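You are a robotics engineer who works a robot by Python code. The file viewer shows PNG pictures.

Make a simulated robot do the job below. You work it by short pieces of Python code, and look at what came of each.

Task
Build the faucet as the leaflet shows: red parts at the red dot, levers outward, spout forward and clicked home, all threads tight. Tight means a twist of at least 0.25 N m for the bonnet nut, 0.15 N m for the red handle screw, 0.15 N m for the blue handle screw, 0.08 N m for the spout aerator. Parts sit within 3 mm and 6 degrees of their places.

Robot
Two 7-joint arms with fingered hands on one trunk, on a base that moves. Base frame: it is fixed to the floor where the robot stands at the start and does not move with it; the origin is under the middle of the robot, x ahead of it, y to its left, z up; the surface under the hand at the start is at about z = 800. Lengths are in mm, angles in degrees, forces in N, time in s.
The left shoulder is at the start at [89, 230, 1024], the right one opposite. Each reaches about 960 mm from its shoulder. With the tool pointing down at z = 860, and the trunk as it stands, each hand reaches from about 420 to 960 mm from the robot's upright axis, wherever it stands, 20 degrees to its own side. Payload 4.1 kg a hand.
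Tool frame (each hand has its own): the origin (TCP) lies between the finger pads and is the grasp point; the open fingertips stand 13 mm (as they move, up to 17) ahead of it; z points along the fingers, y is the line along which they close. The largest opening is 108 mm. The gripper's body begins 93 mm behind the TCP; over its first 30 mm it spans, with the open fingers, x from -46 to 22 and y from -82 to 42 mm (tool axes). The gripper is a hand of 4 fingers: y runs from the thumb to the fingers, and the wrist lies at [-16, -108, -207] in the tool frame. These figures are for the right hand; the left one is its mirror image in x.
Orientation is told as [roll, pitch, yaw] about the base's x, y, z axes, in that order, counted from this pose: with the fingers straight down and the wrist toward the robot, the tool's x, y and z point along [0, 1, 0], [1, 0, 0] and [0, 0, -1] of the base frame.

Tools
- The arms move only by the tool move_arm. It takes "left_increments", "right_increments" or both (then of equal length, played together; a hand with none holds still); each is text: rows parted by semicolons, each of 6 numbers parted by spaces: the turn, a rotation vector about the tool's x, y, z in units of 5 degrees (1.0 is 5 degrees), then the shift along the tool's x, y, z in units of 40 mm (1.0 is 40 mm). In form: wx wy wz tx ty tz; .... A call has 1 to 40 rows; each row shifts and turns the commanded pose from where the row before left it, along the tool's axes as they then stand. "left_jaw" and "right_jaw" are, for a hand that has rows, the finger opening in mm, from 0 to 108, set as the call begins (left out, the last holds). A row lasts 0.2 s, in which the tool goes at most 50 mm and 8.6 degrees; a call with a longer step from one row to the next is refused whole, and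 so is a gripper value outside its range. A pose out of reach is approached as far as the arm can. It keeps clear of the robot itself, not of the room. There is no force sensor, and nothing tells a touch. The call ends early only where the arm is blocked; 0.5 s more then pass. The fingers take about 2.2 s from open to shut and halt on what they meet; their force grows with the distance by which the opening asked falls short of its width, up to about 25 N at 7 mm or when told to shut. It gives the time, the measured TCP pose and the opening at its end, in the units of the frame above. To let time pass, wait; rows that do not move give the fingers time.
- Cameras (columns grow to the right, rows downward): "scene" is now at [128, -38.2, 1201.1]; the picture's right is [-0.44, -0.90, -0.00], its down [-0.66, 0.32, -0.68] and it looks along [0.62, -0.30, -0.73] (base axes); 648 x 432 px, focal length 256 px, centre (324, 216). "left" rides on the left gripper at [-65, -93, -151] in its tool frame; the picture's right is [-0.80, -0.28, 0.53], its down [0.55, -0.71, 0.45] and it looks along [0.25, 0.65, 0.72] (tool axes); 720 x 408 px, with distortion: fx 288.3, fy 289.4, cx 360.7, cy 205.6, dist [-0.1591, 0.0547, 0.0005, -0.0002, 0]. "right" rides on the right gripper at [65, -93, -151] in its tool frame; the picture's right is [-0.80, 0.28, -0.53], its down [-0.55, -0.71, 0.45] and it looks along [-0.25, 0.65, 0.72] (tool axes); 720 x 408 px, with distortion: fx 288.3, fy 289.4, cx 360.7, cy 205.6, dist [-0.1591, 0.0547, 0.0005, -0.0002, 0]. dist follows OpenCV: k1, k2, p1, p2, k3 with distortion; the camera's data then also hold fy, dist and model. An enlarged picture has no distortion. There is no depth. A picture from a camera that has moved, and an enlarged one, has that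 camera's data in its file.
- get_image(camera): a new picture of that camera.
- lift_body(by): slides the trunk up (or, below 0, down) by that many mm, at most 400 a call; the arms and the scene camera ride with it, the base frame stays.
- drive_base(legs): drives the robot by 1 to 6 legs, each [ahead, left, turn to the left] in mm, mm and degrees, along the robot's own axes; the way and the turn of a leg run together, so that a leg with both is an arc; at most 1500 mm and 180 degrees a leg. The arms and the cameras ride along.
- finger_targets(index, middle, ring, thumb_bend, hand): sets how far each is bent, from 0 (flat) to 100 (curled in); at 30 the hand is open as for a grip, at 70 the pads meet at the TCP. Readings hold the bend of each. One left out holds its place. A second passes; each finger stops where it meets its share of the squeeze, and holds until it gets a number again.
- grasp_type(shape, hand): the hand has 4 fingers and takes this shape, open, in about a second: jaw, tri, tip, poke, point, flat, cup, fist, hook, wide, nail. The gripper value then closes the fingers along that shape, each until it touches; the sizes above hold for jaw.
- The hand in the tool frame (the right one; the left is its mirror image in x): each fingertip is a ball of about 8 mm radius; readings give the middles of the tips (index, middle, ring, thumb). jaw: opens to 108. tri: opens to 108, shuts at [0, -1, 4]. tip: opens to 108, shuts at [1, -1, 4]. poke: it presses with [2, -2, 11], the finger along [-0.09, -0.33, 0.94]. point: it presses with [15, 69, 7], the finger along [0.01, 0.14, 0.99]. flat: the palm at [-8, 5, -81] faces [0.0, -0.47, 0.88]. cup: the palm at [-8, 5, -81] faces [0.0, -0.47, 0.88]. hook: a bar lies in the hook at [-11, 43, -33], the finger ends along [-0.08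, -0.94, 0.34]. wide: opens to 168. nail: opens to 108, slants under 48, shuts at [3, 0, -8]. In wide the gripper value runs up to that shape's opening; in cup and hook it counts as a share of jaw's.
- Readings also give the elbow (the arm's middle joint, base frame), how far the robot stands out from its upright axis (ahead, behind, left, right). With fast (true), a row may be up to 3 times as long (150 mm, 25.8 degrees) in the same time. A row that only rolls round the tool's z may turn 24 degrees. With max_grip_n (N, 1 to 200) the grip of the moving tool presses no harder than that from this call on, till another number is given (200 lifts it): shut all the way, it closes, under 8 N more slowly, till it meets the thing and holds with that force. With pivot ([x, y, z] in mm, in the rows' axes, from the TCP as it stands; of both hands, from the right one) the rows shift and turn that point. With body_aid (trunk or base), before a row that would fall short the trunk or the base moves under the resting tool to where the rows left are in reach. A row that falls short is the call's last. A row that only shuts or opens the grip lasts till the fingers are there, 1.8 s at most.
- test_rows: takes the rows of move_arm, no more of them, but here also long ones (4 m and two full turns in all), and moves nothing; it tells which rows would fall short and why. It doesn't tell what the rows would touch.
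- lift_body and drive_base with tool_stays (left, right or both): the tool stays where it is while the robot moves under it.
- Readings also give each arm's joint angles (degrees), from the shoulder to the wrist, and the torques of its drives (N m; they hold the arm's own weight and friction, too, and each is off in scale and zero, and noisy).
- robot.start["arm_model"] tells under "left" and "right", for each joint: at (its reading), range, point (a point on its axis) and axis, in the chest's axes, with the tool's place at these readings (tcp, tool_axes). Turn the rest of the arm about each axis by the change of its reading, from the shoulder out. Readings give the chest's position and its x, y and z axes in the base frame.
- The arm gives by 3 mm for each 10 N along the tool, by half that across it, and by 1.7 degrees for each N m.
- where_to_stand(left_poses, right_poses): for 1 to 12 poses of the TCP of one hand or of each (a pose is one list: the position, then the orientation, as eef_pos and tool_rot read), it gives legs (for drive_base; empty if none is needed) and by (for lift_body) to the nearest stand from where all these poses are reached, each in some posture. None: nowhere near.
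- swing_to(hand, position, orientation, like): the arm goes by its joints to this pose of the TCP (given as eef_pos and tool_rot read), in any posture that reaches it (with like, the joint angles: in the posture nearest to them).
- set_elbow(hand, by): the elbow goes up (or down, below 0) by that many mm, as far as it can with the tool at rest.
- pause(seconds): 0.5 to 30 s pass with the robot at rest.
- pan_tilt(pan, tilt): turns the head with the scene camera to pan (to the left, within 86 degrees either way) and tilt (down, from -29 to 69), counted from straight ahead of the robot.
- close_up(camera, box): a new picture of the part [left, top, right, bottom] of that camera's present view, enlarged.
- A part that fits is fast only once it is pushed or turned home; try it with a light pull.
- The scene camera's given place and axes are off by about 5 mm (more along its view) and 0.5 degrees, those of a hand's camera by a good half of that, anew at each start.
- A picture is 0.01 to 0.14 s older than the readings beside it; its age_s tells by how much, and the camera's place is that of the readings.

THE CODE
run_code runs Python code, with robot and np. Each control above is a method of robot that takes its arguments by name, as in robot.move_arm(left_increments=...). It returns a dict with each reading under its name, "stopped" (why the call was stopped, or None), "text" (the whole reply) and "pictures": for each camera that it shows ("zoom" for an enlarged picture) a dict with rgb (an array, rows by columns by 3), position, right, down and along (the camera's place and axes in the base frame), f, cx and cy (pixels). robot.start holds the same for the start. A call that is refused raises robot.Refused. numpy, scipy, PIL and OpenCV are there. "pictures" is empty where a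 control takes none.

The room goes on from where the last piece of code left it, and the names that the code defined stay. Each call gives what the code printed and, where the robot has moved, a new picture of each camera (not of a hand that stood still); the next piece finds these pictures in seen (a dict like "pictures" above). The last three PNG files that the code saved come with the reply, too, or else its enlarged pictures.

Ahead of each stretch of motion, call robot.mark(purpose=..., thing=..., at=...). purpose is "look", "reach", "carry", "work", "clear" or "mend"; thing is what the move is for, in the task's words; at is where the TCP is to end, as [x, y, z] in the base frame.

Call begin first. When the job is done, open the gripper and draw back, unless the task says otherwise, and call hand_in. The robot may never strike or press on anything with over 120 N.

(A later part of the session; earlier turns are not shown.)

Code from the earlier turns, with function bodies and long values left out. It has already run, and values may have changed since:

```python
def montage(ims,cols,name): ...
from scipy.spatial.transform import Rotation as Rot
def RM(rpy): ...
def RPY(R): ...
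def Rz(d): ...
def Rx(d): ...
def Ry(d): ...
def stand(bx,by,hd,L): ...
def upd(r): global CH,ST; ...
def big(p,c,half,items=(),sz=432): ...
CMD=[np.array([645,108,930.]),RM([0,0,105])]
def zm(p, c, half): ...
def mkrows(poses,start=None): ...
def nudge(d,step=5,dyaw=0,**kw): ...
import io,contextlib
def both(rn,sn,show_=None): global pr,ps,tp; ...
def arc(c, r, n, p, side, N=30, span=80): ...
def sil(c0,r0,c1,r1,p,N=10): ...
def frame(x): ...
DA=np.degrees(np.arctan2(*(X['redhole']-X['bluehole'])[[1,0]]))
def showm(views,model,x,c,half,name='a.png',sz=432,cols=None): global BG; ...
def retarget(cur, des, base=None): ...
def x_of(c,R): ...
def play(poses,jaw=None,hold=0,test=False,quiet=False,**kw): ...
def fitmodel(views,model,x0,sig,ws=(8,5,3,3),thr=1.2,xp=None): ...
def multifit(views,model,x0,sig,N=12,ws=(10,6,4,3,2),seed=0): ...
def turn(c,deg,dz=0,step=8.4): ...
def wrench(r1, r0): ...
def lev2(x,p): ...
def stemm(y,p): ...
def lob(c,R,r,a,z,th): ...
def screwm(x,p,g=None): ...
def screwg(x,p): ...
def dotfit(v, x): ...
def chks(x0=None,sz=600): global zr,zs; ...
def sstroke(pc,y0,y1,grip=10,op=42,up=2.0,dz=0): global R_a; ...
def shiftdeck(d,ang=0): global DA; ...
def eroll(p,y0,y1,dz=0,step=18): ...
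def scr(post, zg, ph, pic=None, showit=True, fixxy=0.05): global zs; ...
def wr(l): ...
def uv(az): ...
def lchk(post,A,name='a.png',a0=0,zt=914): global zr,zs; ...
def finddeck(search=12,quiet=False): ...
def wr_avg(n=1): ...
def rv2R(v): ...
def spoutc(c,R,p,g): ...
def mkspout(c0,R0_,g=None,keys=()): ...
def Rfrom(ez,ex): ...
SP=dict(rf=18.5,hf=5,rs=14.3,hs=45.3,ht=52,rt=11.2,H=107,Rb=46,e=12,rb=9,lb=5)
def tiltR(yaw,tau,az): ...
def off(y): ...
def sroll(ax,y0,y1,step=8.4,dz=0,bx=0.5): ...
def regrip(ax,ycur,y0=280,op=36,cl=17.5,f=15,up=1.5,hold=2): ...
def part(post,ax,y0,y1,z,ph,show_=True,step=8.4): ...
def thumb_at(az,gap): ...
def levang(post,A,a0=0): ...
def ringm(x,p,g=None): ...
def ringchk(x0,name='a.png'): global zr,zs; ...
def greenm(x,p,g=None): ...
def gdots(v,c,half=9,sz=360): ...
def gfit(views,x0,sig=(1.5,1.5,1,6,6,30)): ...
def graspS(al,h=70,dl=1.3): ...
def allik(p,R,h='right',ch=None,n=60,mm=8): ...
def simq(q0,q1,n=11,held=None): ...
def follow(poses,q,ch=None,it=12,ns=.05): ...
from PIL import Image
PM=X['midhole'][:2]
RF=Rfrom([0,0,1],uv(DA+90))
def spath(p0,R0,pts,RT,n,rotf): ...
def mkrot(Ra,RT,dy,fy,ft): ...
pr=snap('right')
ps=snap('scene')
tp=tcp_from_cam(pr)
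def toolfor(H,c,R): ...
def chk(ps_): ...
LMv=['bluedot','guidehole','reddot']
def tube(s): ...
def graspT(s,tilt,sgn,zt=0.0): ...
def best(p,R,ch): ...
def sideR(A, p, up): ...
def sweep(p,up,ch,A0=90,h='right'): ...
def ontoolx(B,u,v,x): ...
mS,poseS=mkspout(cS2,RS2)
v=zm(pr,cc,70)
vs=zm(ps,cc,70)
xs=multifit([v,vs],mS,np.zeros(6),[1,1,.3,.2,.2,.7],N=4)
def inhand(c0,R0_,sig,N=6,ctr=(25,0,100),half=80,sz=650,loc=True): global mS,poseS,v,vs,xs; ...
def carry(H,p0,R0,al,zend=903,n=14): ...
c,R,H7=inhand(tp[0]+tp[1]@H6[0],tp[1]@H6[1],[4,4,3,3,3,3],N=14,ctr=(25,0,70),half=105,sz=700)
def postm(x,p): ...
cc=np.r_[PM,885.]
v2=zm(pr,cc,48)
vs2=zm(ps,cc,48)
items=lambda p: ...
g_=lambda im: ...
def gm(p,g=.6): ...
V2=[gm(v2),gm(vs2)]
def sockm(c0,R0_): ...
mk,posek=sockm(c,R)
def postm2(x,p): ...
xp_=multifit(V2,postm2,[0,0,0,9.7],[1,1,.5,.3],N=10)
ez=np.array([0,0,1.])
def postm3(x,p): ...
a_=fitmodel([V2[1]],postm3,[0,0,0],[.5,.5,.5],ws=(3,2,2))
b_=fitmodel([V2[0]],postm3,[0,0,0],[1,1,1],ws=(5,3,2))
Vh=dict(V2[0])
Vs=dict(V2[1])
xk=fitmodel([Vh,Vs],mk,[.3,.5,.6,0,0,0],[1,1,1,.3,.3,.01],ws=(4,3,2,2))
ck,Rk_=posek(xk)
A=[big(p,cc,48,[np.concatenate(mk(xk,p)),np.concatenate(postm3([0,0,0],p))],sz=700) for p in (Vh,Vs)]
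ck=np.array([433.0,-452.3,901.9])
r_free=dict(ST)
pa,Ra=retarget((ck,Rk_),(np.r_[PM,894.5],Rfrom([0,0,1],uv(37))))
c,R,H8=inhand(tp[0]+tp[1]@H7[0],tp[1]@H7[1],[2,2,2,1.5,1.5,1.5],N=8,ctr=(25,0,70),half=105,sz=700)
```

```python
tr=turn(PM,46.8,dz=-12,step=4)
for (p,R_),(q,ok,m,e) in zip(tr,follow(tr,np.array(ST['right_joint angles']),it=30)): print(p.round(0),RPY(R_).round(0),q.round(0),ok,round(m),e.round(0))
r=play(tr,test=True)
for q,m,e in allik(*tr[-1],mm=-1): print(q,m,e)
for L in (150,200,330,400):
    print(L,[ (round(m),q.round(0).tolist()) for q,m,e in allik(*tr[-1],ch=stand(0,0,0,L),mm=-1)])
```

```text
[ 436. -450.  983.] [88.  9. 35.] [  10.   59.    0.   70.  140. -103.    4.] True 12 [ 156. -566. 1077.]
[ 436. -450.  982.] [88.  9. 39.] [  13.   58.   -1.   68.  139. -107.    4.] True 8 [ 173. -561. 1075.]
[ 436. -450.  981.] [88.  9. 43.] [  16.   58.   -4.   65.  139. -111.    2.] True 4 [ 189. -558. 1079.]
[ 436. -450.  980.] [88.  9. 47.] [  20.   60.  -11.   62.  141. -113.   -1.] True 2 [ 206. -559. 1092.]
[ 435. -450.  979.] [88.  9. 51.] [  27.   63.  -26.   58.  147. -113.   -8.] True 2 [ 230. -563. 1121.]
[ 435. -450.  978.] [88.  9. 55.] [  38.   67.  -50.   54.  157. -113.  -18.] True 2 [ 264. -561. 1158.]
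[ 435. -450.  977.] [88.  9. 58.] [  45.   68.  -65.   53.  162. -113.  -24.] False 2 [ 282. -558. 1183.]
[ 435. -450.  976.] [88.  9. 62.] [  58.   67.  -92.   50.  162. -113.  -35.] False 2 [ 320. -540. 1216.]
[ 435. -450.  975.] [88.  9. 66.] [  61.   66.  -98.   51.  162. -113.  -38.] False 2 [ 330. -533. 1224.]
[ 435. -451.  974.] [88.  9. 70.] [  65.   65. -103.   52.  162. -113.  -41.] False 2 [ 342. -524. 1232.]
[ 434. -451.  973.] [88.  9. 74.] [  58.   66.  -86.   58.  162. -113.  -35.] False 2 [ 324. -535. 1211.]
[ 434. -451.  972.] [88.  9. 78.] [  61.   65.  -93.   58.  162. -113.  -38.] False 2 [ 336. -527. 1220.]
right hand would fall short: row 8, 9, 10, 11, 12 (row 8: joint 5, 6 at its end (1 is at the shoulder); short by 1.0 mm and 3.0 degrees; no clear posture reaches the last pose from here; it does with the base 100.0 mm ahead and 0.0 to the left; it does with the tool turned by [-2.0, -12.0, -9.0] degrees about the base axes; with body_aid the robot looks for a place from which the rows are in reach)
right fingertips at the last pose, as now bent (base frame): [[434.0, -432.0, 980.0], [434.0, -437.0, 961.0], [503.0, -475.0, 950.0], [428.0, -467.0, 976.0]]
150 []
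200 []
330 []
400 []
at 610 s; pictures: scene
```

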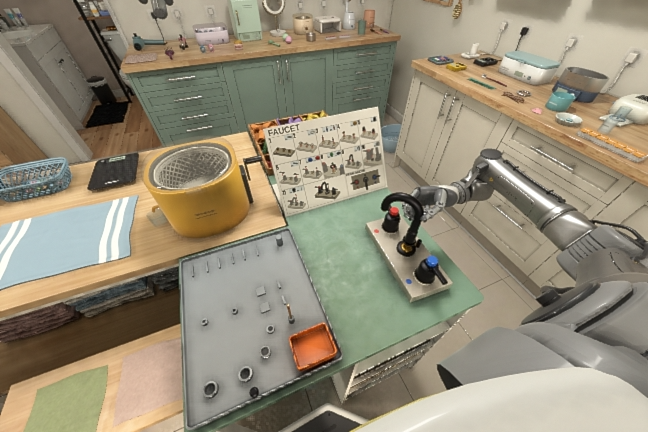

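```python
r_a=dict(ST)
p0,R0c=CMD[0].copy(),CMD[1].copy()
play([(p0+[0,0.3,-dz],R0c) for dz in (7,13,17)])
print(wrench(ST,r_a))
both(LMv,LMv)
c,R,H8=inhand(tp[0]+tp[1]@H8[0],tp[1]@H8[1],[1,1,2,1,1,1],N=6,ctr=(25,0,70),half=105,sz=700)
print(x_of(c,R))
```

```text
t 610.9 pos [437.0, -449.9, 967.8] rot [87.9, 9.4, 31.0] open 17.0 stop None
  q [7.4, 61.1, -2.4, 71.4, 143.2, -96.9, 1.1] elbow [140.5, -575.1, 1084.2] chest [4.5, -2.6, 1262.8]
  tips [[9.6, 17.4, 3.8], [-9.6, 15.2, 4.7], [-27.1, -5.5, -71.4], [-0.7, -17.7, 2.7]] bend [63.0, 65.0, 100.0, 63.0] tq [10.28, 19.16, 9.06, 1.9, 1.84, -0.16, -0.1]
  cmd [ 436.34 -449.44  967.43] [87.72  9.42 31.15] dev [ 0.66 -0.46  0.37]
(array([ 3.24, -1.1 , -1.74,  0.4 ,  0.07,  0.9 ]), array([2.19, 1.51, 1.12, 0.29, 0.05, 0.5 ]))
   r463 corr [ 2.1  -0.24 -1.16  0.06  0.07 -0.05] used ['bluedot'] bad []
   s464 corr [ 0.01  0.02 -0.01  0.    0.    0.01] used ['bluedot', 'guidehole', 'reddot'] bad []
tcp by cam [ 436.95 -450.67  966.16] [87.79  9.43 30.87] vs cmd [ 0.62 -1.22 -1.27]
  score 6.58 [ 0.    0.08 -0.13  0.1   0.11 -0.06]
  score 6.58 [ 0.01  0.09 -0.16  0.11  0.1  -0.06]
flange [ 436.8  -453.05  857.23] tube pt in tool [-1.17 -0.72 -2.72] rot vs H3 (spout axes) [ 5.05 -2.93  4.48]
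tips in spout  [[20.2, 5.0, 115.4], [14.9, 5.6, 96.8], [-16.1, 7.1, 110.9]]
[ 436.8  -453.05  857.23    0.43   -0.24   36.54]
at 611 s; pictures: scene, right, a.png
```

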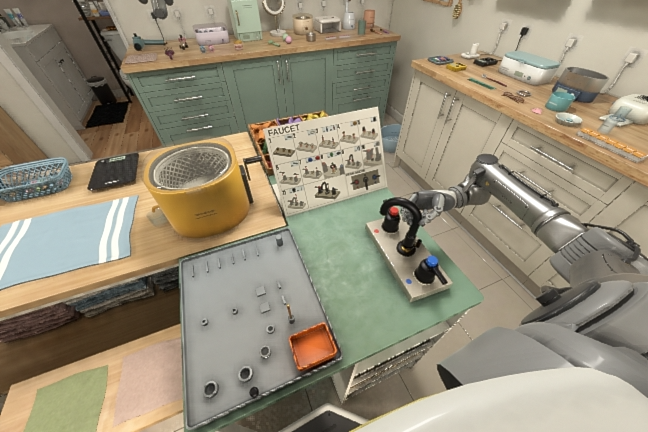

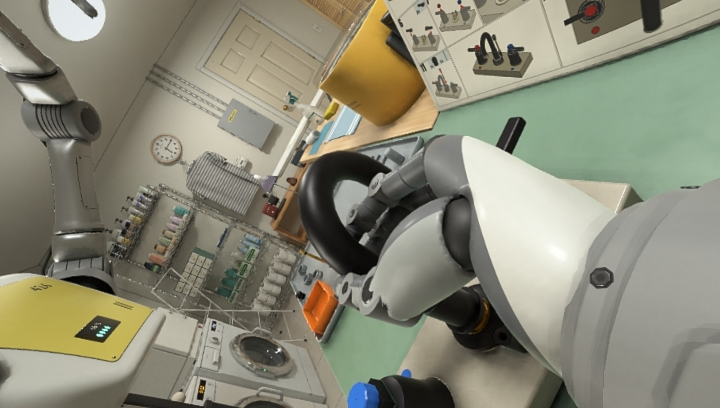

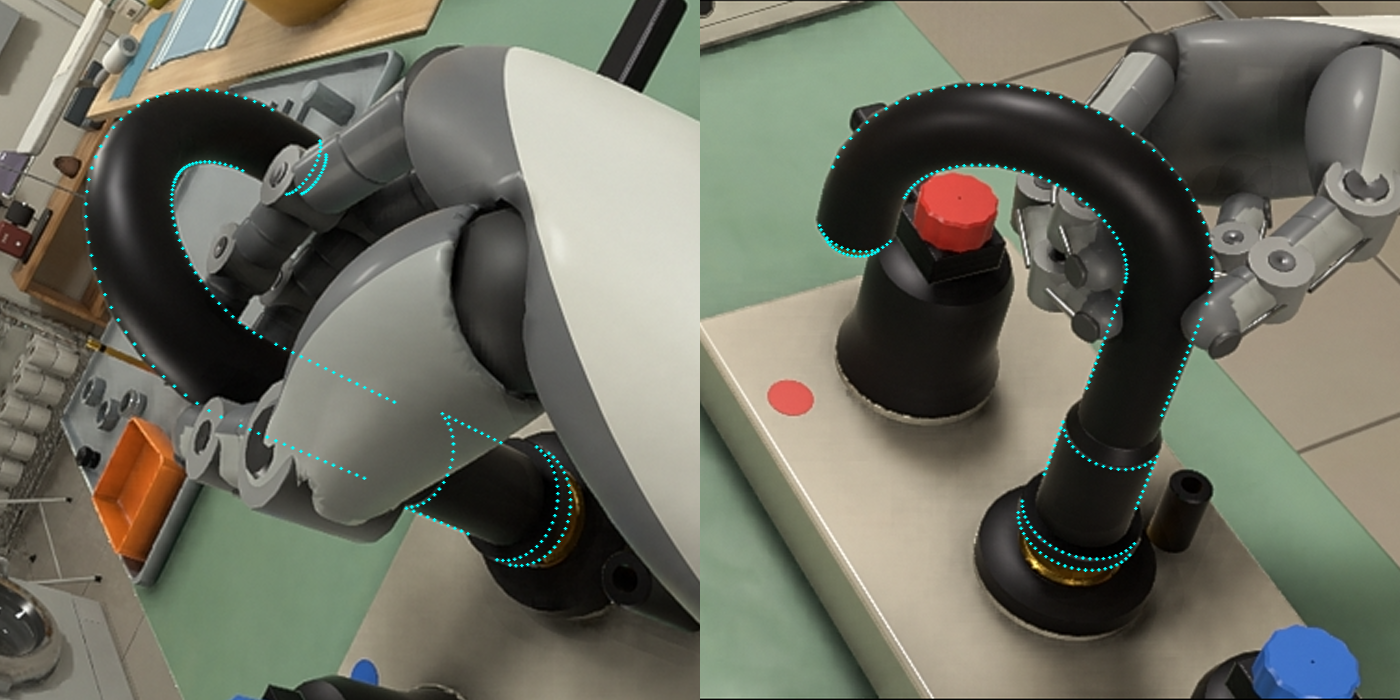

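```python
r_b=dict(ST)
def flz():
    both(LMv,LMv)
    with contextlib.redirect_stdout(io.StringIO()):
        c_,R_,H_=inhand(tp[0]+tp[1]@H8[0],tp[1]@H8[1],[.7,.7,1.5,.7,.7,1],N=4,ctr=(25,0,70),half=105,sz=700)
    print('  spout',x_of(c_,R_),'in tool',H_[0]+H_[1]@[0,0,108]); return c_,R_,H_
nudge([0,0,-5],step=3,quiet=True); print(wrench(ST,r_b)[0],ST['right_eef_pos'],ST['right_fingertips'])
c,R,H_=flz()
```

```text
[-2.01  1.6   1.08 -0.3  -0.02 -0.56] [436.5, -449.8, 963.4] [[9.6, 17.4, 3.8], [-9.6, 15.2, 4.7], [-27.1, -5.5, -71.4], [-0.7, -17.7, 2.7]]
   s466 corr [-0.01 -0.01  0.01  0.01  0.01  0.01] used ['bluedot', 'guidehole', 'reddot'] bad []
tcp by cam [ 436.09 -449.91  962.87] [87.94  9.4  30.96] vs cmd [-0.24 -0.47  0.44]
  spout [ 435.7  -452.31  853.94    0.48   -0.45   36.51] in tool [-1.24 -1.06 -3.01]
at 612 s; pictures: scene, right, a.png
```

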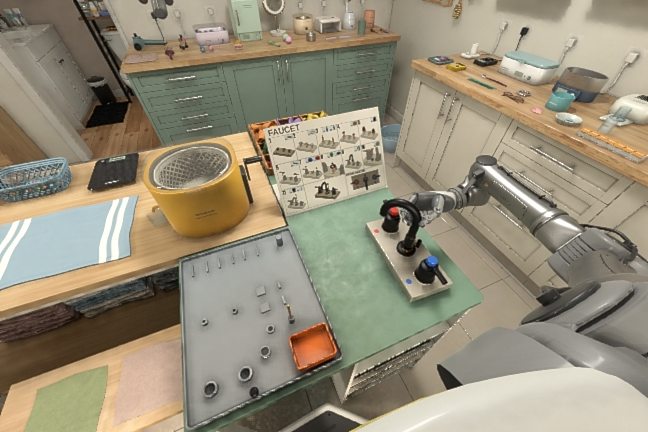

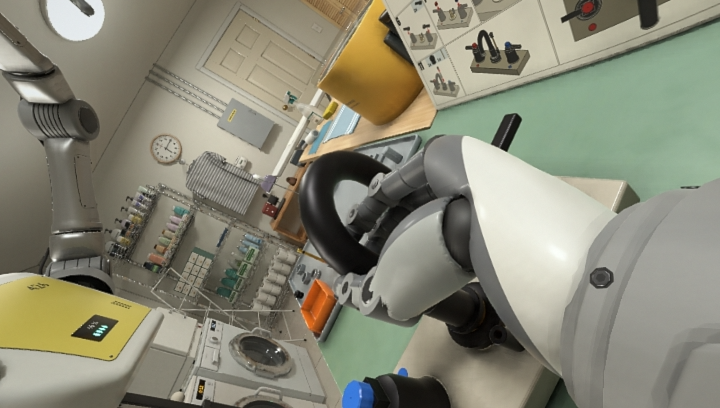

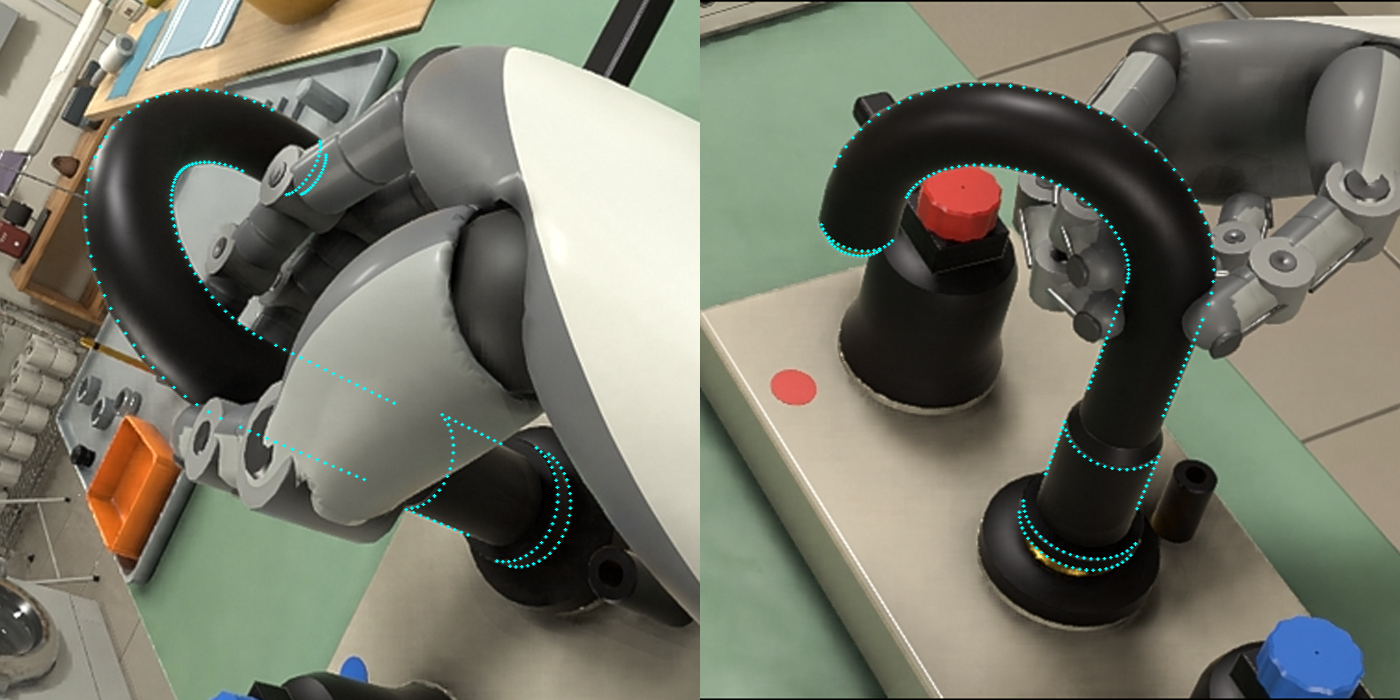

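```python
def riserpose(yaw,z,pitch=90,ct=(0,-0.7,-2.0),ax=None):
    R_=RM([pitch,0,yaw]); a=np.r_[PM if ax is None else ax,z]; return a-R_@np.array(ct),R_
qn=np.array(ST['right_joint angles'])
y0=-24; y1=23
ps2=[]
for k in range(1,8):
    s=k/7; yaw=31.15+(y0-31.15)*s; R_=Rz(yaw)@Ry(9.42*(1-s))@Rx(87.72+2.28*s); ps2.append((np.r_[PM,960-30*s]-R_@np.array([0,-0.7,-2.5]),R_))
ps3=[riserpose(y0+(y1-y0)*k/6,930) for k in range(1,7)]
print(CMD[0],CMD[0]+CMD[1]@[0,-0.7,-2.5]); chk(ps2)
for (p,R_),(q,ok,m,e) in zip(ps2+ps3,follow(ps2+ps3,qn,it=30)): print(p.round(0),RPY(R_).round(0),q.round(0),ok,round(m),e.round(0))
r=play(ps2+ps3,test=True)
```

```text
[ 436.34 -449.44  962.43] [ 437.05 -451.93  962.64]
max step 8.2 max rot 175.54
[ 438. -455.  956.] [-104.  -82.   37.] [  98.   -0. -145.  130.  123. -113. -138.] False 2 [ 452.  -98. 1274.]
[ 437. -455.  952.] [-104.  -83.   29.] [  96.    2. -145.  119.  127. -113. -145.] False 2 [ 457. -113. 1265.]
[ 437. -455.  948.] [-104.  -84.   21.] [  94.    6. -145.  115.  125. -113. -149.] False 2 [ 466. -145. 1261.]
[ 437. -455.  944.] [-104.  -86.   13.] [  93.   10. -145.  110.  125. -113. -153.] False 2 [ 472. -174. 1258.]
[ 436. -455.  939.] [-104.  -87.    5.] [  91.   17. -145.  110.  121. -113. -153.] False 2 [ 476. -218. 1257.]
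[ 436. -455.  935.] [-104.  -89.   -3.] [  88.   23. -145.  111.  116. -113. -151.] False 2 [ 475. -266. 1255.]
solution.py:74: UserWarning: Gimbal lock detected. Setting third angle to zero since it is not possible to uniquely determine all angles.
[ 436. -455.  931.] [-114.  -90.    0.] [  87.   25. -145.  107.  118. -113. -154.] False 2 [ 473. -282. 1248.]
[ 438. -451.  930.] [ 90.   0. -16.] [  47.   83. -120.   78. -112.  -81.  -74.] True 27 [ 211. -600. 1239.]
[ 438. -451.  930.] [90.  0. -8.] [  43.   83. -110.   74. -124.  -80.  -67.] True 35 [ 205. -602. 1230.]
[ 437. -451.  930.] [90.  0. -0.] [  42.   81. -105.   69. -133.  -82.  -60.] True 31 [ 213. -598. 1221.]
[ 437. -451.  930.] [90.  0.  7.] [  44.   78. -104.   63. -139.  -87.  -56.] True 25 [ 228. -591. 1212.]
[ 437. -451.  930.] [90.  0. 15.] [  46.   75. -105.   57. -144.  -93.  -52.] True 20 [ 249. -580. 1202.]
[ 437. -451.  930.] [90.  0. 23.] [  49.   71. -108.   51. -148.  -99.  -50.] True 16 [ 272. -566. 1191.]
right hand would fall short: row 1, 2, 3, 4, 5, 6, 7, 8 (row 1: joint 6 at its end (1 is at the shoulder); short by 7.0 mm and 157.0 degrees; another posture of the arm reaches the last pose; with body_aid the robot looks for a place from which the rows are in reach)
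right fingertips at the last pose, as now bent (base frame): [[450.0, -440.0, 940.0], [449.0, -441.0, 921.0], [459.0, -518.0, 903.0], [419.0, -454.0, 930.0]]
at 612 s; pictures: scene
```

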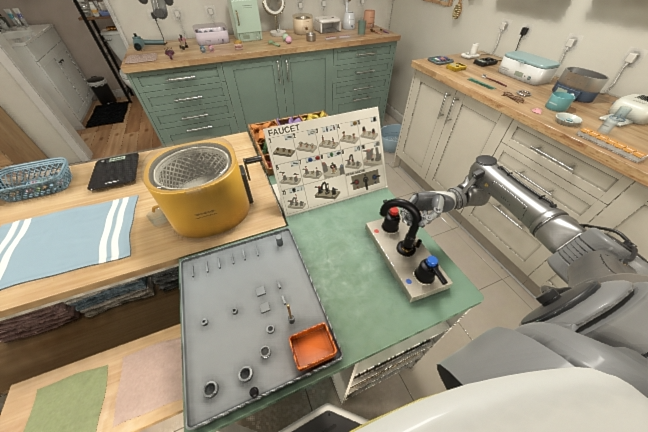

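```python
ps2=[]
for k in range(1,8):
    s=k/7; R_=RM([87.72+2.28*s,9.42*(1-s),31.15+(y0-31.15)*s]); ps2.append((np.r_[PM,960-30*s]-R_@np.array([0,-0.7,-2.5]),R_))
chk(ps2)
for (p,R_),(q,ok,m,e) in zip(ps2+ps3,follow(ps2+ps3,qn,it=30)): print(p.round(0),RPY(R_).round(0),q.round(0),ok,round(m),e.round(0))
r=robot.test_rows(right_increments=mkrows(ps2+ps3)); print(r['text'])
```

```text
max step 6.9 max rot 8.05
[ 436. -450.  956.] [88.  8. 23.] [  2.  56.   7.  74. 138. -93.   4.] True 22 [ 114. -558. 1052.]
[ 437. -450.  951.] [88.  7. 15.] [ -3.  51.  16.  80. 134. -88.   7.] True 27 [  82. -542. 1025.]
[ 437. -450.  947.] [89.  5.  8.] [ -8.  45.  23.  85. 129. -83.  10.] True 32 [  54. -519.  999.]
[ 437. -450.  943.] [89.  4. -0.] [-11.  39.  29.  91. 124. -78.  12.] True 37 [  29. -492.  975.]
[ 438. -450.  939.] [89.  3. -8.] [-13.  33.  33.  96. 120. -73.  14.] True 42 [   9. -460.  954.]
[ 438. -450.  934.] [ 90.   1. -16.] [-15.  27.  36. 101. 115. -68.  16.] True 43 [  -7. -426.  936.]
[ 438. -451.  930.] [ 90.   0. -24.] [-17.  21.  38. 106. 110. -63.  16.] True 38 [ -20. -390.  921.]
[ 438. -451.  930.] [ 90.   0. -16.] [-13.  24.  39. 100. 113. -72.  15.] True 43 [   4. -411.  925.]
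[ 438. -451.  930.] [90.  0. -8.] [-10.  27.  38.  94. 116. -79.  13.] True 36 [  28. -432.  933.]
[ 437. -451.  930.] [90.  0. -0.] [ -7.  31.  36.  88. 119. -86.  11.] True 29 [  52. -454.  945.]
[ 437. -451.  930.] [90.  0.  7.] [ -3.  35.  32.  81. 122. -92.   8.] True 23 [  77. -476.  960.]
[ 437. -451.  930.] [90.  0. 15.] [  1.  40.  27.  75. 125. -98.   5.] True 17 [ 104. -495.  978.]
[ 437. -451.  930.] [90.  0. 23.] [   5.   44.   20.   68.  128. -104.    1.] True 11 [ 134. -511.  997.]
every row is in reach
right fingertips at the last pose, as now bent (base frame): [[450.0, -440.0, 940.0], [449.0, -441.0, 921.0], [459.0, -518.0, 903.0], [420.0, -454.0, 930.0]]
at 612 s; pictures: scene
```

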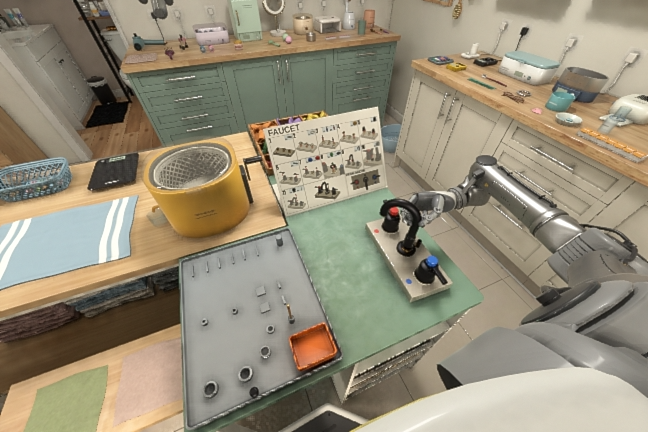

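```python
nudge([0,0,-2.5],step=3,quiet=True); print(wrench(ST,r_b)[0],ST['right_eef_pos'])
c,R,H_=flz()
play([],hold=1,jaw=42,quiet=True); print(wrench(ST,r_b)[0],ST['right_opening'])
both(LMv,LMv)
def sp_on_post(z0,az0,sig=(.6,.6,3,1,1,3),N=10,views=None):
    global mS,poseS,xs,v,vs
    c0=np.r_[PM,z0]; R0_=Rfrom([0,0,1],uv(az0)); mS,poseS=mkspout(c0,R0_); cc=c0+R0_@[35,0,80]
    v=zm(pr,cc,105); vs=zm(ps,cc,105); V=[v,vs] if views is None else [vs]
    xs=multifit(V,mS,np.zeros(6),sig,N=N); c,R=poseS(xs); print('spout',x_of(c,R)); showm([v,vs],mS,xs,cc,105,sz=700); return c,R
c,R=sp_on_post(849,36.5)
```

```text
[-2.62  1.    1.64 -0.28 -0.07 -0.53] [436.4, -449.6, 960.4]
   r467 corr [ 1.62  0.09 -0.46  0.08  0.03 -0.01] used ['bluedot', 'guidehole'] bad []
   s468 corr [-0.   -0.01  0.03  0.    0.01 -0.  ] used ['bluedot', 'guidehole', 'reddot'] bad []
tcp by cam [ 437.78 -451.17  959.  ] [87.89  9.52 30.85] vs cmd [ 1.45 -1.72 -0.92]
  spout [ 437.2  -453.    849.77    0.6    -0.33   36.42] in tool [-1.44 -0.57 -2.35]
[-1.1   1.   -2.35 -0.15  0.08 -0.2 ] 42.7
   r469 corr [ 1.4  -0.07 -0.49  0.07  0.03 -0.01] used ['bluedot', 'guidehole'] bad []
   s470 corr [-0.02  0.01  0.01  0.    0.01  0.01] used ['bluedot', 'guidehole', 'reddot'] bad []
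tcp by cam [ 437.55 -451.35  959.52] [87.85  9.35 30.83] vs cmd [ 1.21 -1.9  -0.41]
  score 6.59 [-0.74 -0.73 -0.55 -3.19  3.77  2.49]
  score 6.57 [-0.72 -0.69 -0.57 -3.11  3.8   2.63]
spout [ 435.98 -453.39  848.45    3.7     3.27   38.99]
at 614 s; pictures: scene, right, a.png
```

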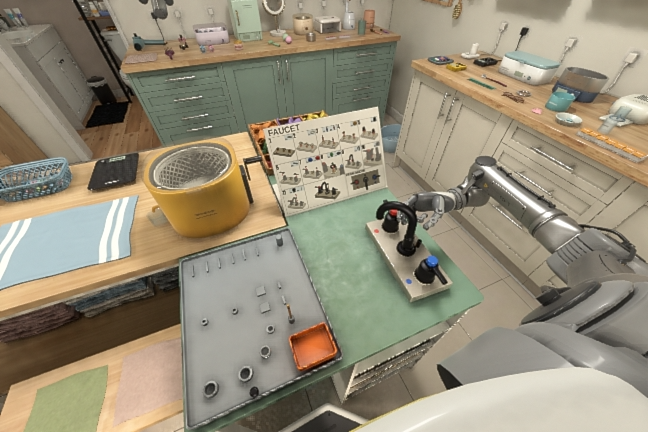

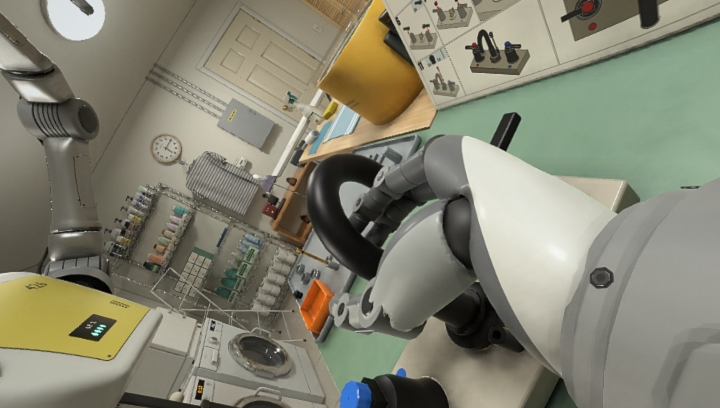

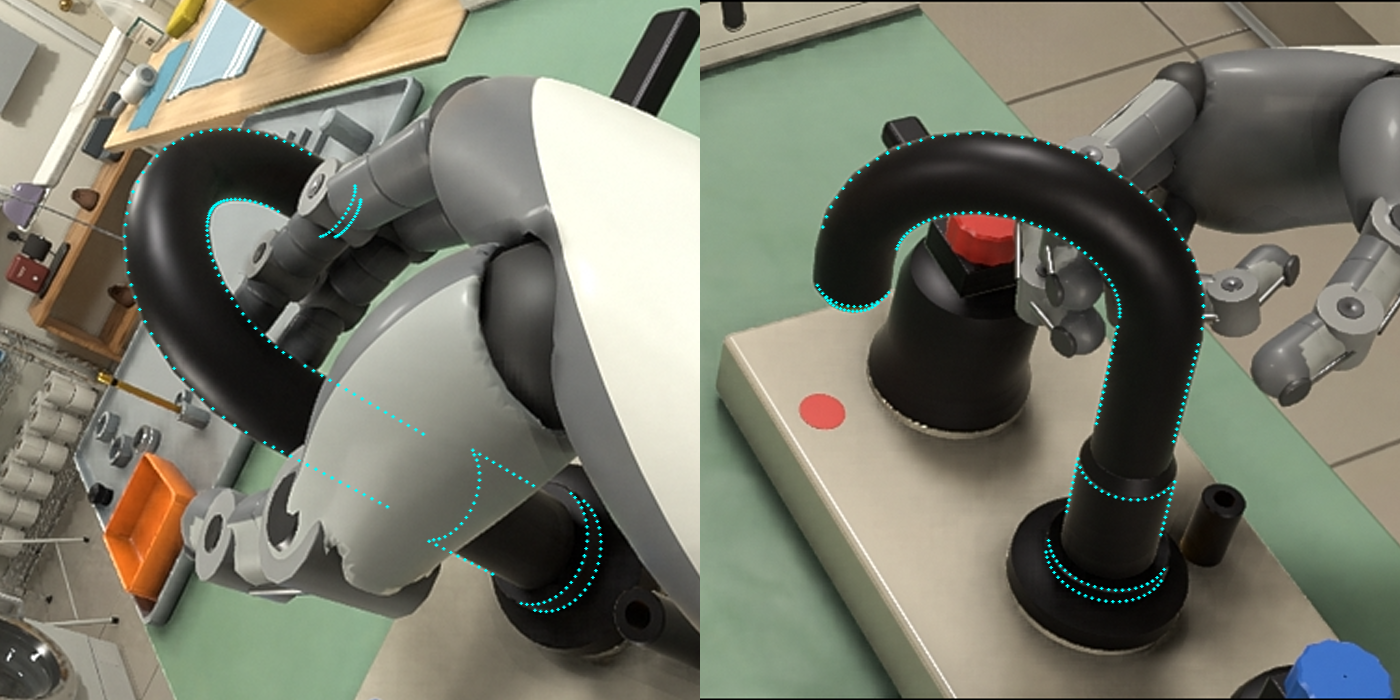

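```python
def toolonriser(c,R,rel,h,ct=(0,-0.7,-2.5)):
    # tool pose on the riser; rel = angle from tool y to the spout's forward axis
    Rl=RM([90,0,-rel]); Rt=R@Rl
    return c+R@np.array([0,0,h])-Rt@np.array(ct),Rt
pg2,Rg2=toolonriser(c,R,62,81); print(pg2,RPY(Rg2))
a0=CMD[0]+CMD[1]@np.array([0,-0.7,-2.5]); a1=pg2+Rg2@np.array([0,-0.7,-2.5]); rv=Rot.from_matrix(Rg2@CMD[1].T).as_rotvec(); ps2=[]
for k in range(1,8):
    s=k/7; R_=Rot.from_rotvec(rv*s).as_matrix()@CMD[1]; a=a0+(a1-a0)*np.array([min(1,2*s),min(1,2*s),s]); ps2.append((a-R_@np.array([0,-0.7,-2.5]),R_))
chk(ps2)
robot.mark(purpose='reach',thing='spout',at=pg2.tolist())
play(ps2,jaw=48)
both(LMv,LMv)
c0=c.copy(); R0_=R.copy(); mS,poseS=mkspout(c0,R0_); cc=c0+R0_@[35,0,80]
def refit(c0,R0_,sig,N=10):
    global mS,poseS,xs,v,vs
    mS,poseS=mkspout(c0,R0_); cc=c0+R0_@[35,0,80]
    v=zm(pr,cc,105); vs=zm(ps,cc,105)
    xs=multifit([v,vs],mS,np.zeros(6),sig,N=N); c,R=poseS(xs); print('spout',x_of(c,R),'h80 in tool',tp[1].T@(c+R@[0,0,81]-tp[0])); showm([v,vs],mS,xs,cc,105,sz=700); return c,R
c,R=refit(c,R,[1,1,1,1.5,1.5,3])
```

```text
[ 442.81 -446.75  928.93] [ 85.54   2.12 -23.09]
max step 4.8 max rot 7.79
t 616.1 pos [443.3, -446.5, 929.9] rot [85.6, 2.2, -23.2] open 47.9 stop None
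  q [-27.0, 48.0, 17.0, 105.5, 138.0, -37.0, 0.4] elbow [-59.4, -520.3, 1037.5] chest [2.9, -2.6, 1262.0]
  tips [[8.7, 31.3, 4.5], [-8.6, 31.1, 4.5], [-27.2, -6.6, -60.3], [-2.7, -32.3, 3.5]] bend [53.0, 52.0, 95.0, 52.0] tq [-0.12, 13.59, 8.39, 3.13, 0.72, -0.04, -0.09]
  cmd [ 442.81 -446.75  928.93] [ 85.54   2.12 -23.09] dev [0.49 0.25 0.97]
   s472 corr [-0.02  0.02 -0.01  0.    0.    0.01] used ['bluedot', 'reddot'] bad []
tcp by cam [ 442.4  -445.67  930.92] [ 85.76   2.12 -23.22] vs cmd [-0.41  1.08  1.99]
  score 6.05 [-1.    0.81  1.01 -0.1   0.41 -0.4 ]
  score 6.01 [-0.91  0.89  1.27 -0.03  0.39  0.09]
spout [ 434.97 -452.57  849.45    4.12    3.35   38.6 ] h80 in tool [-1.03 -0.59 -2.56]
at 616 s; pictures: scene, right, a.png
```

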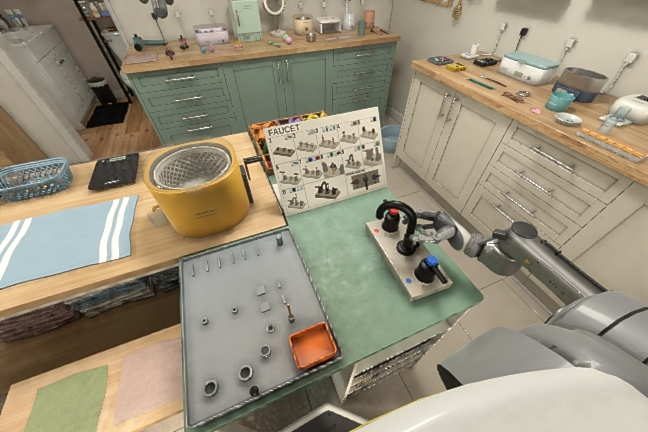

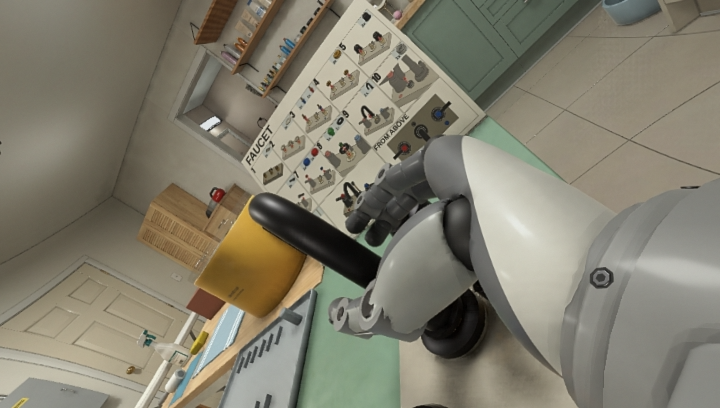

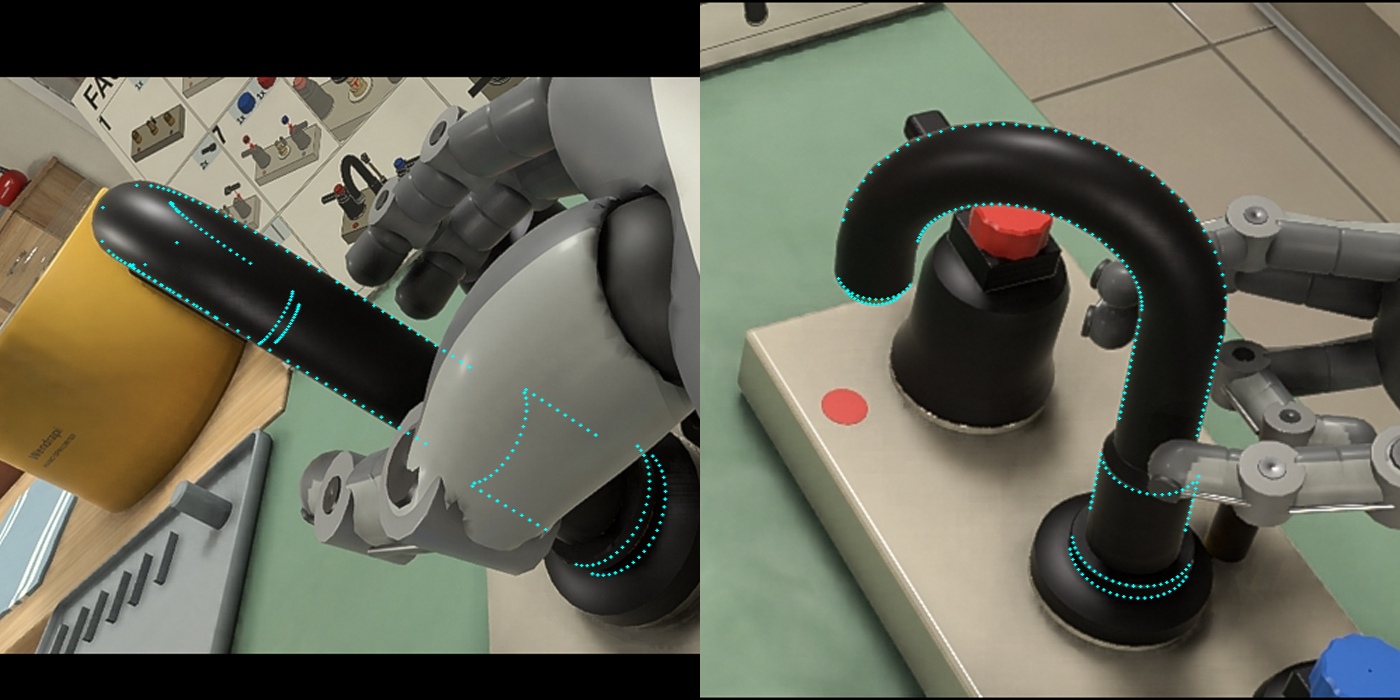

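```python
play([],hold=1,jaw=13,max_grip_n=25,quiet=True); print(ST['right_opening'],ST['right_fingertips'])
both(LMv,LMv); c,R=refit(c,R,[1,1,1,1,1,2],N=6)
cur=(np.r_[c[:2]*.5+PM*.5,848.6],R)
pe,Re=retarget(cur,(np.r_[PM,849.5],RF))
robot.mark(purpose='work',thing='spout',at=pe.tolist())
az0=x_of(c,R)[5]; ps3=[]
for k in range(1,7):
    s=k/6; xx=x_of(*cur); w_=max(0,1-2.5*s); xx2=np.r_[PM+(xx[:2]-PM)*w_,849.5,xx[3]*w_,xx[4]*w_,az0+(DA+90-az0)*s]; ps3.append(retarget(cur,frame(xx2)))
chk(ps3)
play(ps3)
both(LMv,LMv); c,R=refit(np.r_[PM,849.5],RF,[1,1,1.5,1.5,1.5,3],N=10)
```

```text
17.9 [[10.4, 14.7, 3.8], [-8.6, 15.5, 3.7], [-27.6, -7.2, -65.1], [0.2, -15.7, 1.3]]
   s474 corr [-0.03  0.02  0.03  0.    0.01  0.02] used ['bluedot', 'guidehole', 'reddot'] bad []
tcp by cam [ 442.48 -445.33  930.36] [ 85.74   2.19 -23.21] vs cmd [-0.32  1.42  1.43]
  score 6.03 [0.28 0.96 1.54 1.63 0.02 2.27]
  score 5.95 [ 0.35  0.83  0.78  1.48 -0.1   1.3 ]
spout [ 435.25 -451.61  851.      4.03    1.89   40.93] h80 in tool [ 1.1  -0.04 -4.02]
max step 2.9 max rot 7.33
t 619.4 pos [435.6, -448.6, 929.4] rot [89.1, -0.9, 19.4] open 17.3 stop None
  q [0.7, 51.6, 9.1, 70.6, 140.3, -92.8, -6.0] elbow [105.2, -541.8, 1030.8] chest [4.7, -2.1, 1262.6]
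  tips [[9.2, 15.3, 3.3], [-9.5, 14.7, 3.8], [-27.1, -5.5, -71.0], [0.2, -15.7, 1.3]] bend [65.0, 65.0, 100.0, 63.0] tq [6.85, 19.26, 8.08, 2.56, 1.4, -0.14, -0.02]
  cmd [ 435.72 -449.87  930.24] [88.86 -0.85 19.46] dev [-0.12  1.27 -0.84]
   s476 corr [ 0.04  0.02 -0.    0.01  0.    0.01] used ['bluedot', 'guidehole', 'reddot'] bad []
tcp by cam [ 435.56 -448.95  930.42] [89.19 -0.89 19.36] vs cmd [-0.16  0.92  0.18]
  score 6.23 [-0.98  0.66  0.87  0.14  0.77 -2.34]
  score 6.23 [-0.98  0.66  0.85  0.22  0.76 -2.21]
spout [ 435.74 -452.    850.37    0.76   -0.16   81.11] h80 in tool [ 0.89  0.11 -3.52]
at 619 s; pictures: scene, right, a.png
```

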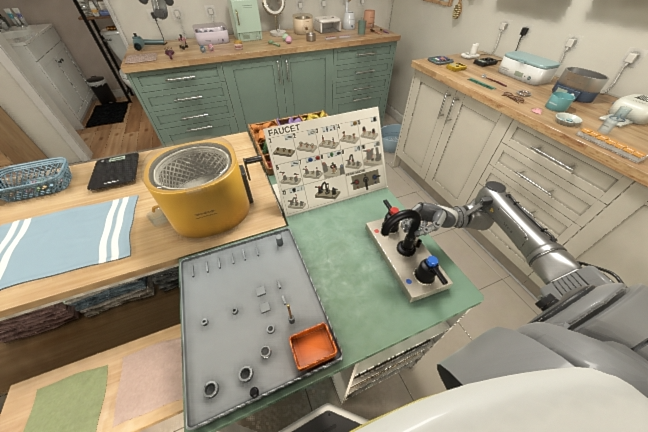

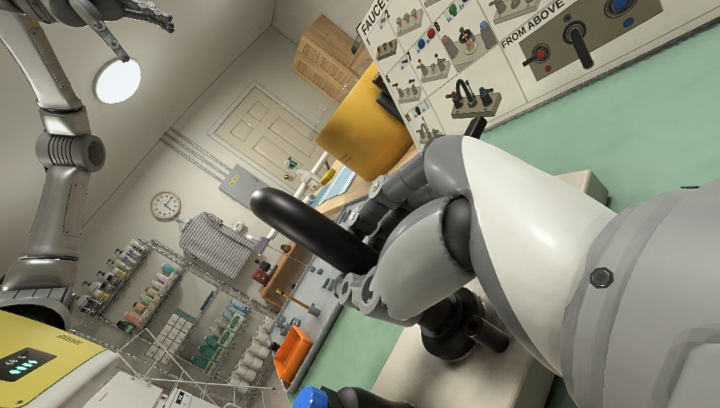

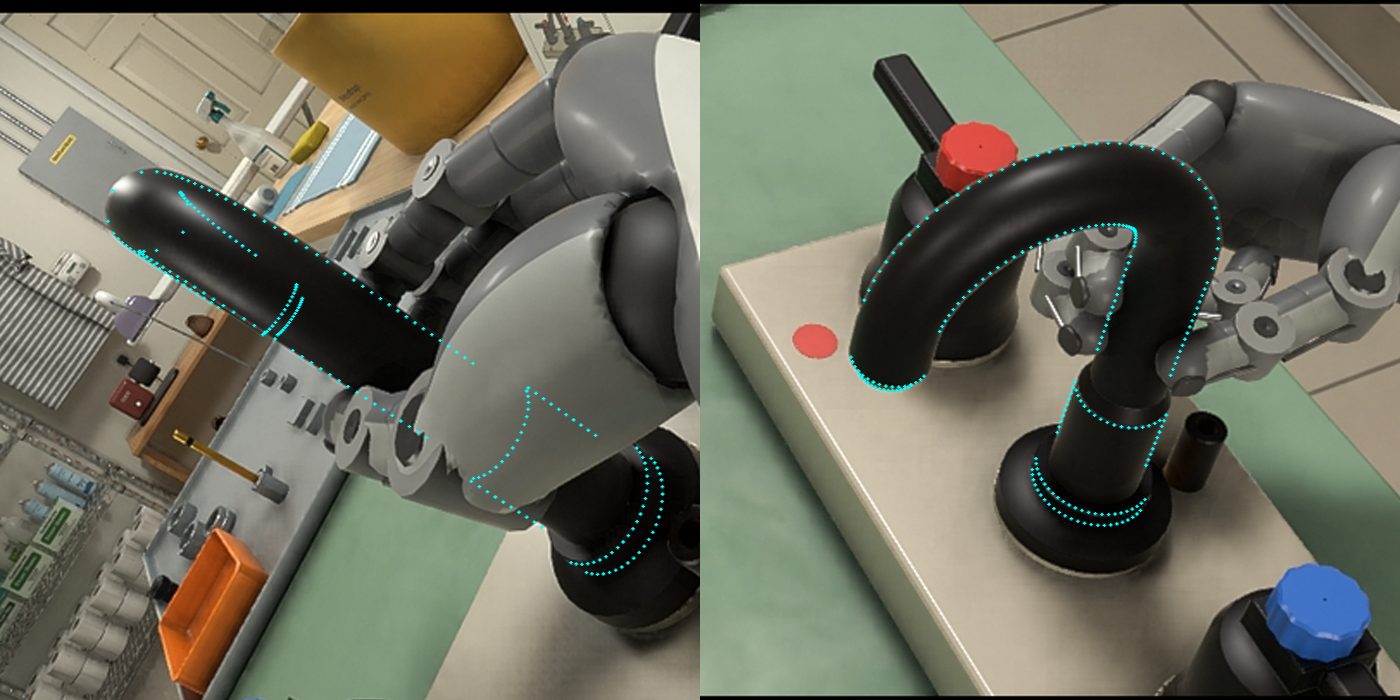

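```python
r_c=dict(ST)
pe,Re=retarget((np.r_[PM+[-.4,.3],850.0],R),(np.r_[PM,848.0],RF))
play([(pe,Re),(pe-[0,0,2.5],Re),(pe-[0,0,5],Re)],quiet=True); print(wrench(ST,r_c),np.array(ST['right_eef_pos'])-CMD[0],ST['right_fingertips'])
both(LMv,LMv); c,R=refit(np.r_[PM,847],RF,[1,1,1.5,1.5,1.5,2],N=10)
```

```text
(array([  5.05,  -2.96, -13.41,   0.2 ,  -0.08,   0.73]), array([1.96, 1.65, 1.21, 0.29, 0.07, 0.49])) [-0.24  2.32  3.08] [[9.2, 15.3, 3.3], [-10.3, 13.7, 3.6], [-27.1, -5.5, -71.0], [-0.4, -14.4, 2.0]]
   r477 corr [ 0.24 -1.08 -1.01 -0.01  0.03 -0.01] used ['guidehole'] bad []
   s478 corr [-0.01  0.02  0.03  0.01  0.01  0.02] used ['bluedot', 'guidehole', 'reddot'] bad []
tcp by cam [ 434.13 -449.21  925.41] [88.65 -1.8  21.65] vs cmd [-0.81  0.81  2.19]
  score 6.18 [-0.05 -0.39  0.52 -0.61 -0.06 -1.16]
  score 6.13 [-0.01 -0.23  0.36 -0.46  0.01 -0.92]
spout [ 436.67 -453.06  847.52   -0.05    0.61   82.29] h80 in tool [ 2.98  1.29 -3.76]
at 620 s; pictures: scene, a.png
```

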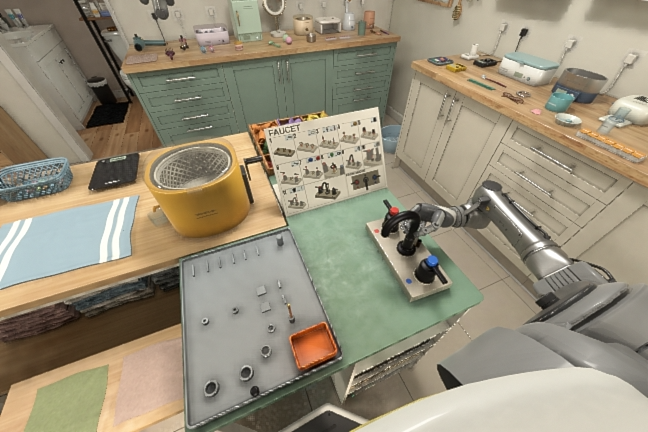

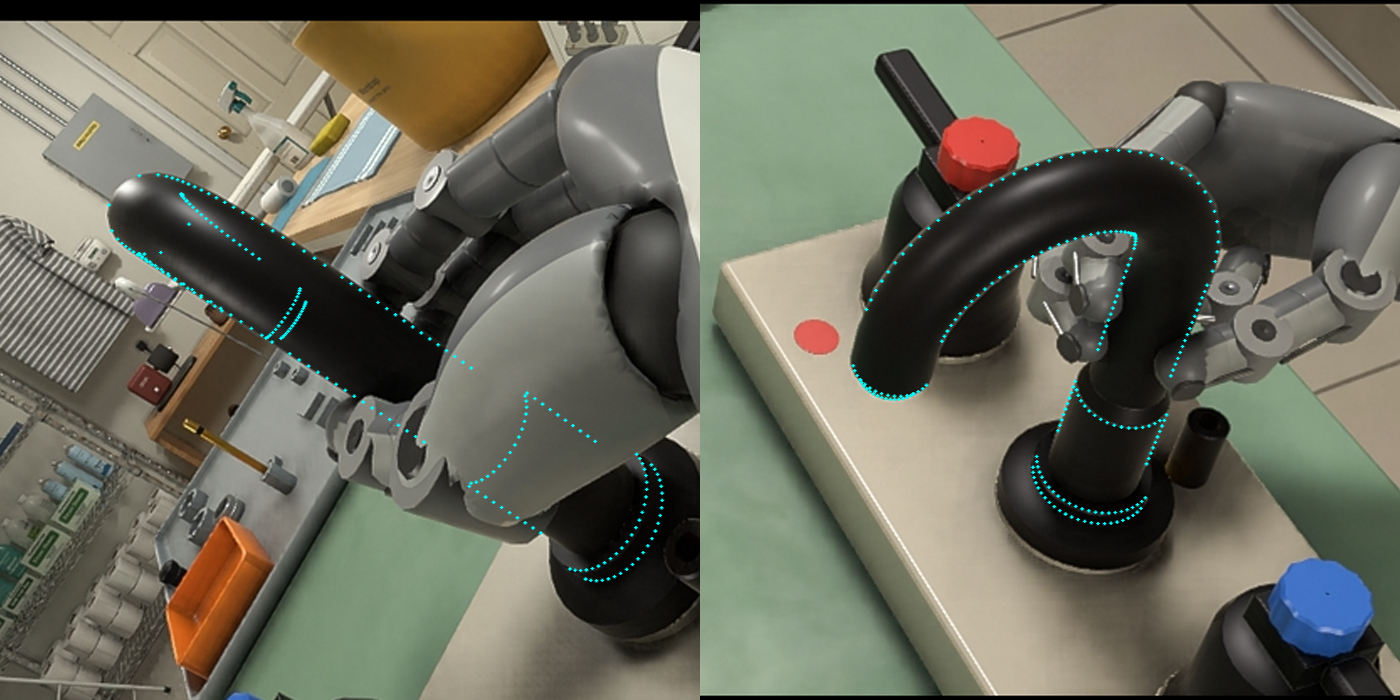

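```python
nudge([0,0,-4],step=2,quiet=True); print(wrench(ST,r_c),np.array(ST['right_eef_pos'])-CMD[0],ST['right_fingertips'])
both(LMv,LMv); c,R=refit(np.r_[PM,847],RF,[1,1,1.5,1.5,1.5,2],N=10)
zs_press=zm(ps,np.r_[PM,860],40); Image.fromarray((255*(zs_press['rgb']/255.)**.55).astype(np.uint8)).save('b.png')
```

```text
(array([  5.13,  -2.93, -14.14,  -0.08,  -0.03,  -0.01]), array([1.95, 1.64, 1.22, 0.29, 0.07, 0.49])) [-0.94  3.72  4.18] [[9.3, 14.2, 3.9], [-8.6, 12.9, 3.8], [-27.1, -5.5, -71.0], [-0.4, -14.4, 2.0]]
   s480 corr [0.01 0.03 0.   0.   0.01 0.02] used ['bluedot', 'guidehole', 'reddot'] bad []
tcp by cam [ 433.73 -445.21  923.15] [88.67 -1.85 21.61] vs cmd [-1.21  4.81  3.93]
  score 6.20 [-0.8   0.94  2.08 -0.55  0.3  -0.75]
  score 6.16 [-0.71  1.15  1.92 -0.32  0.24 -0.43]
spout [ 435.92 -451.72  849.08    0.3     0.54   82.71] h80 in tool [ 6.77  0.55 -6.46]
at 621 s; pictures: scene, right, a.png, b.png
```

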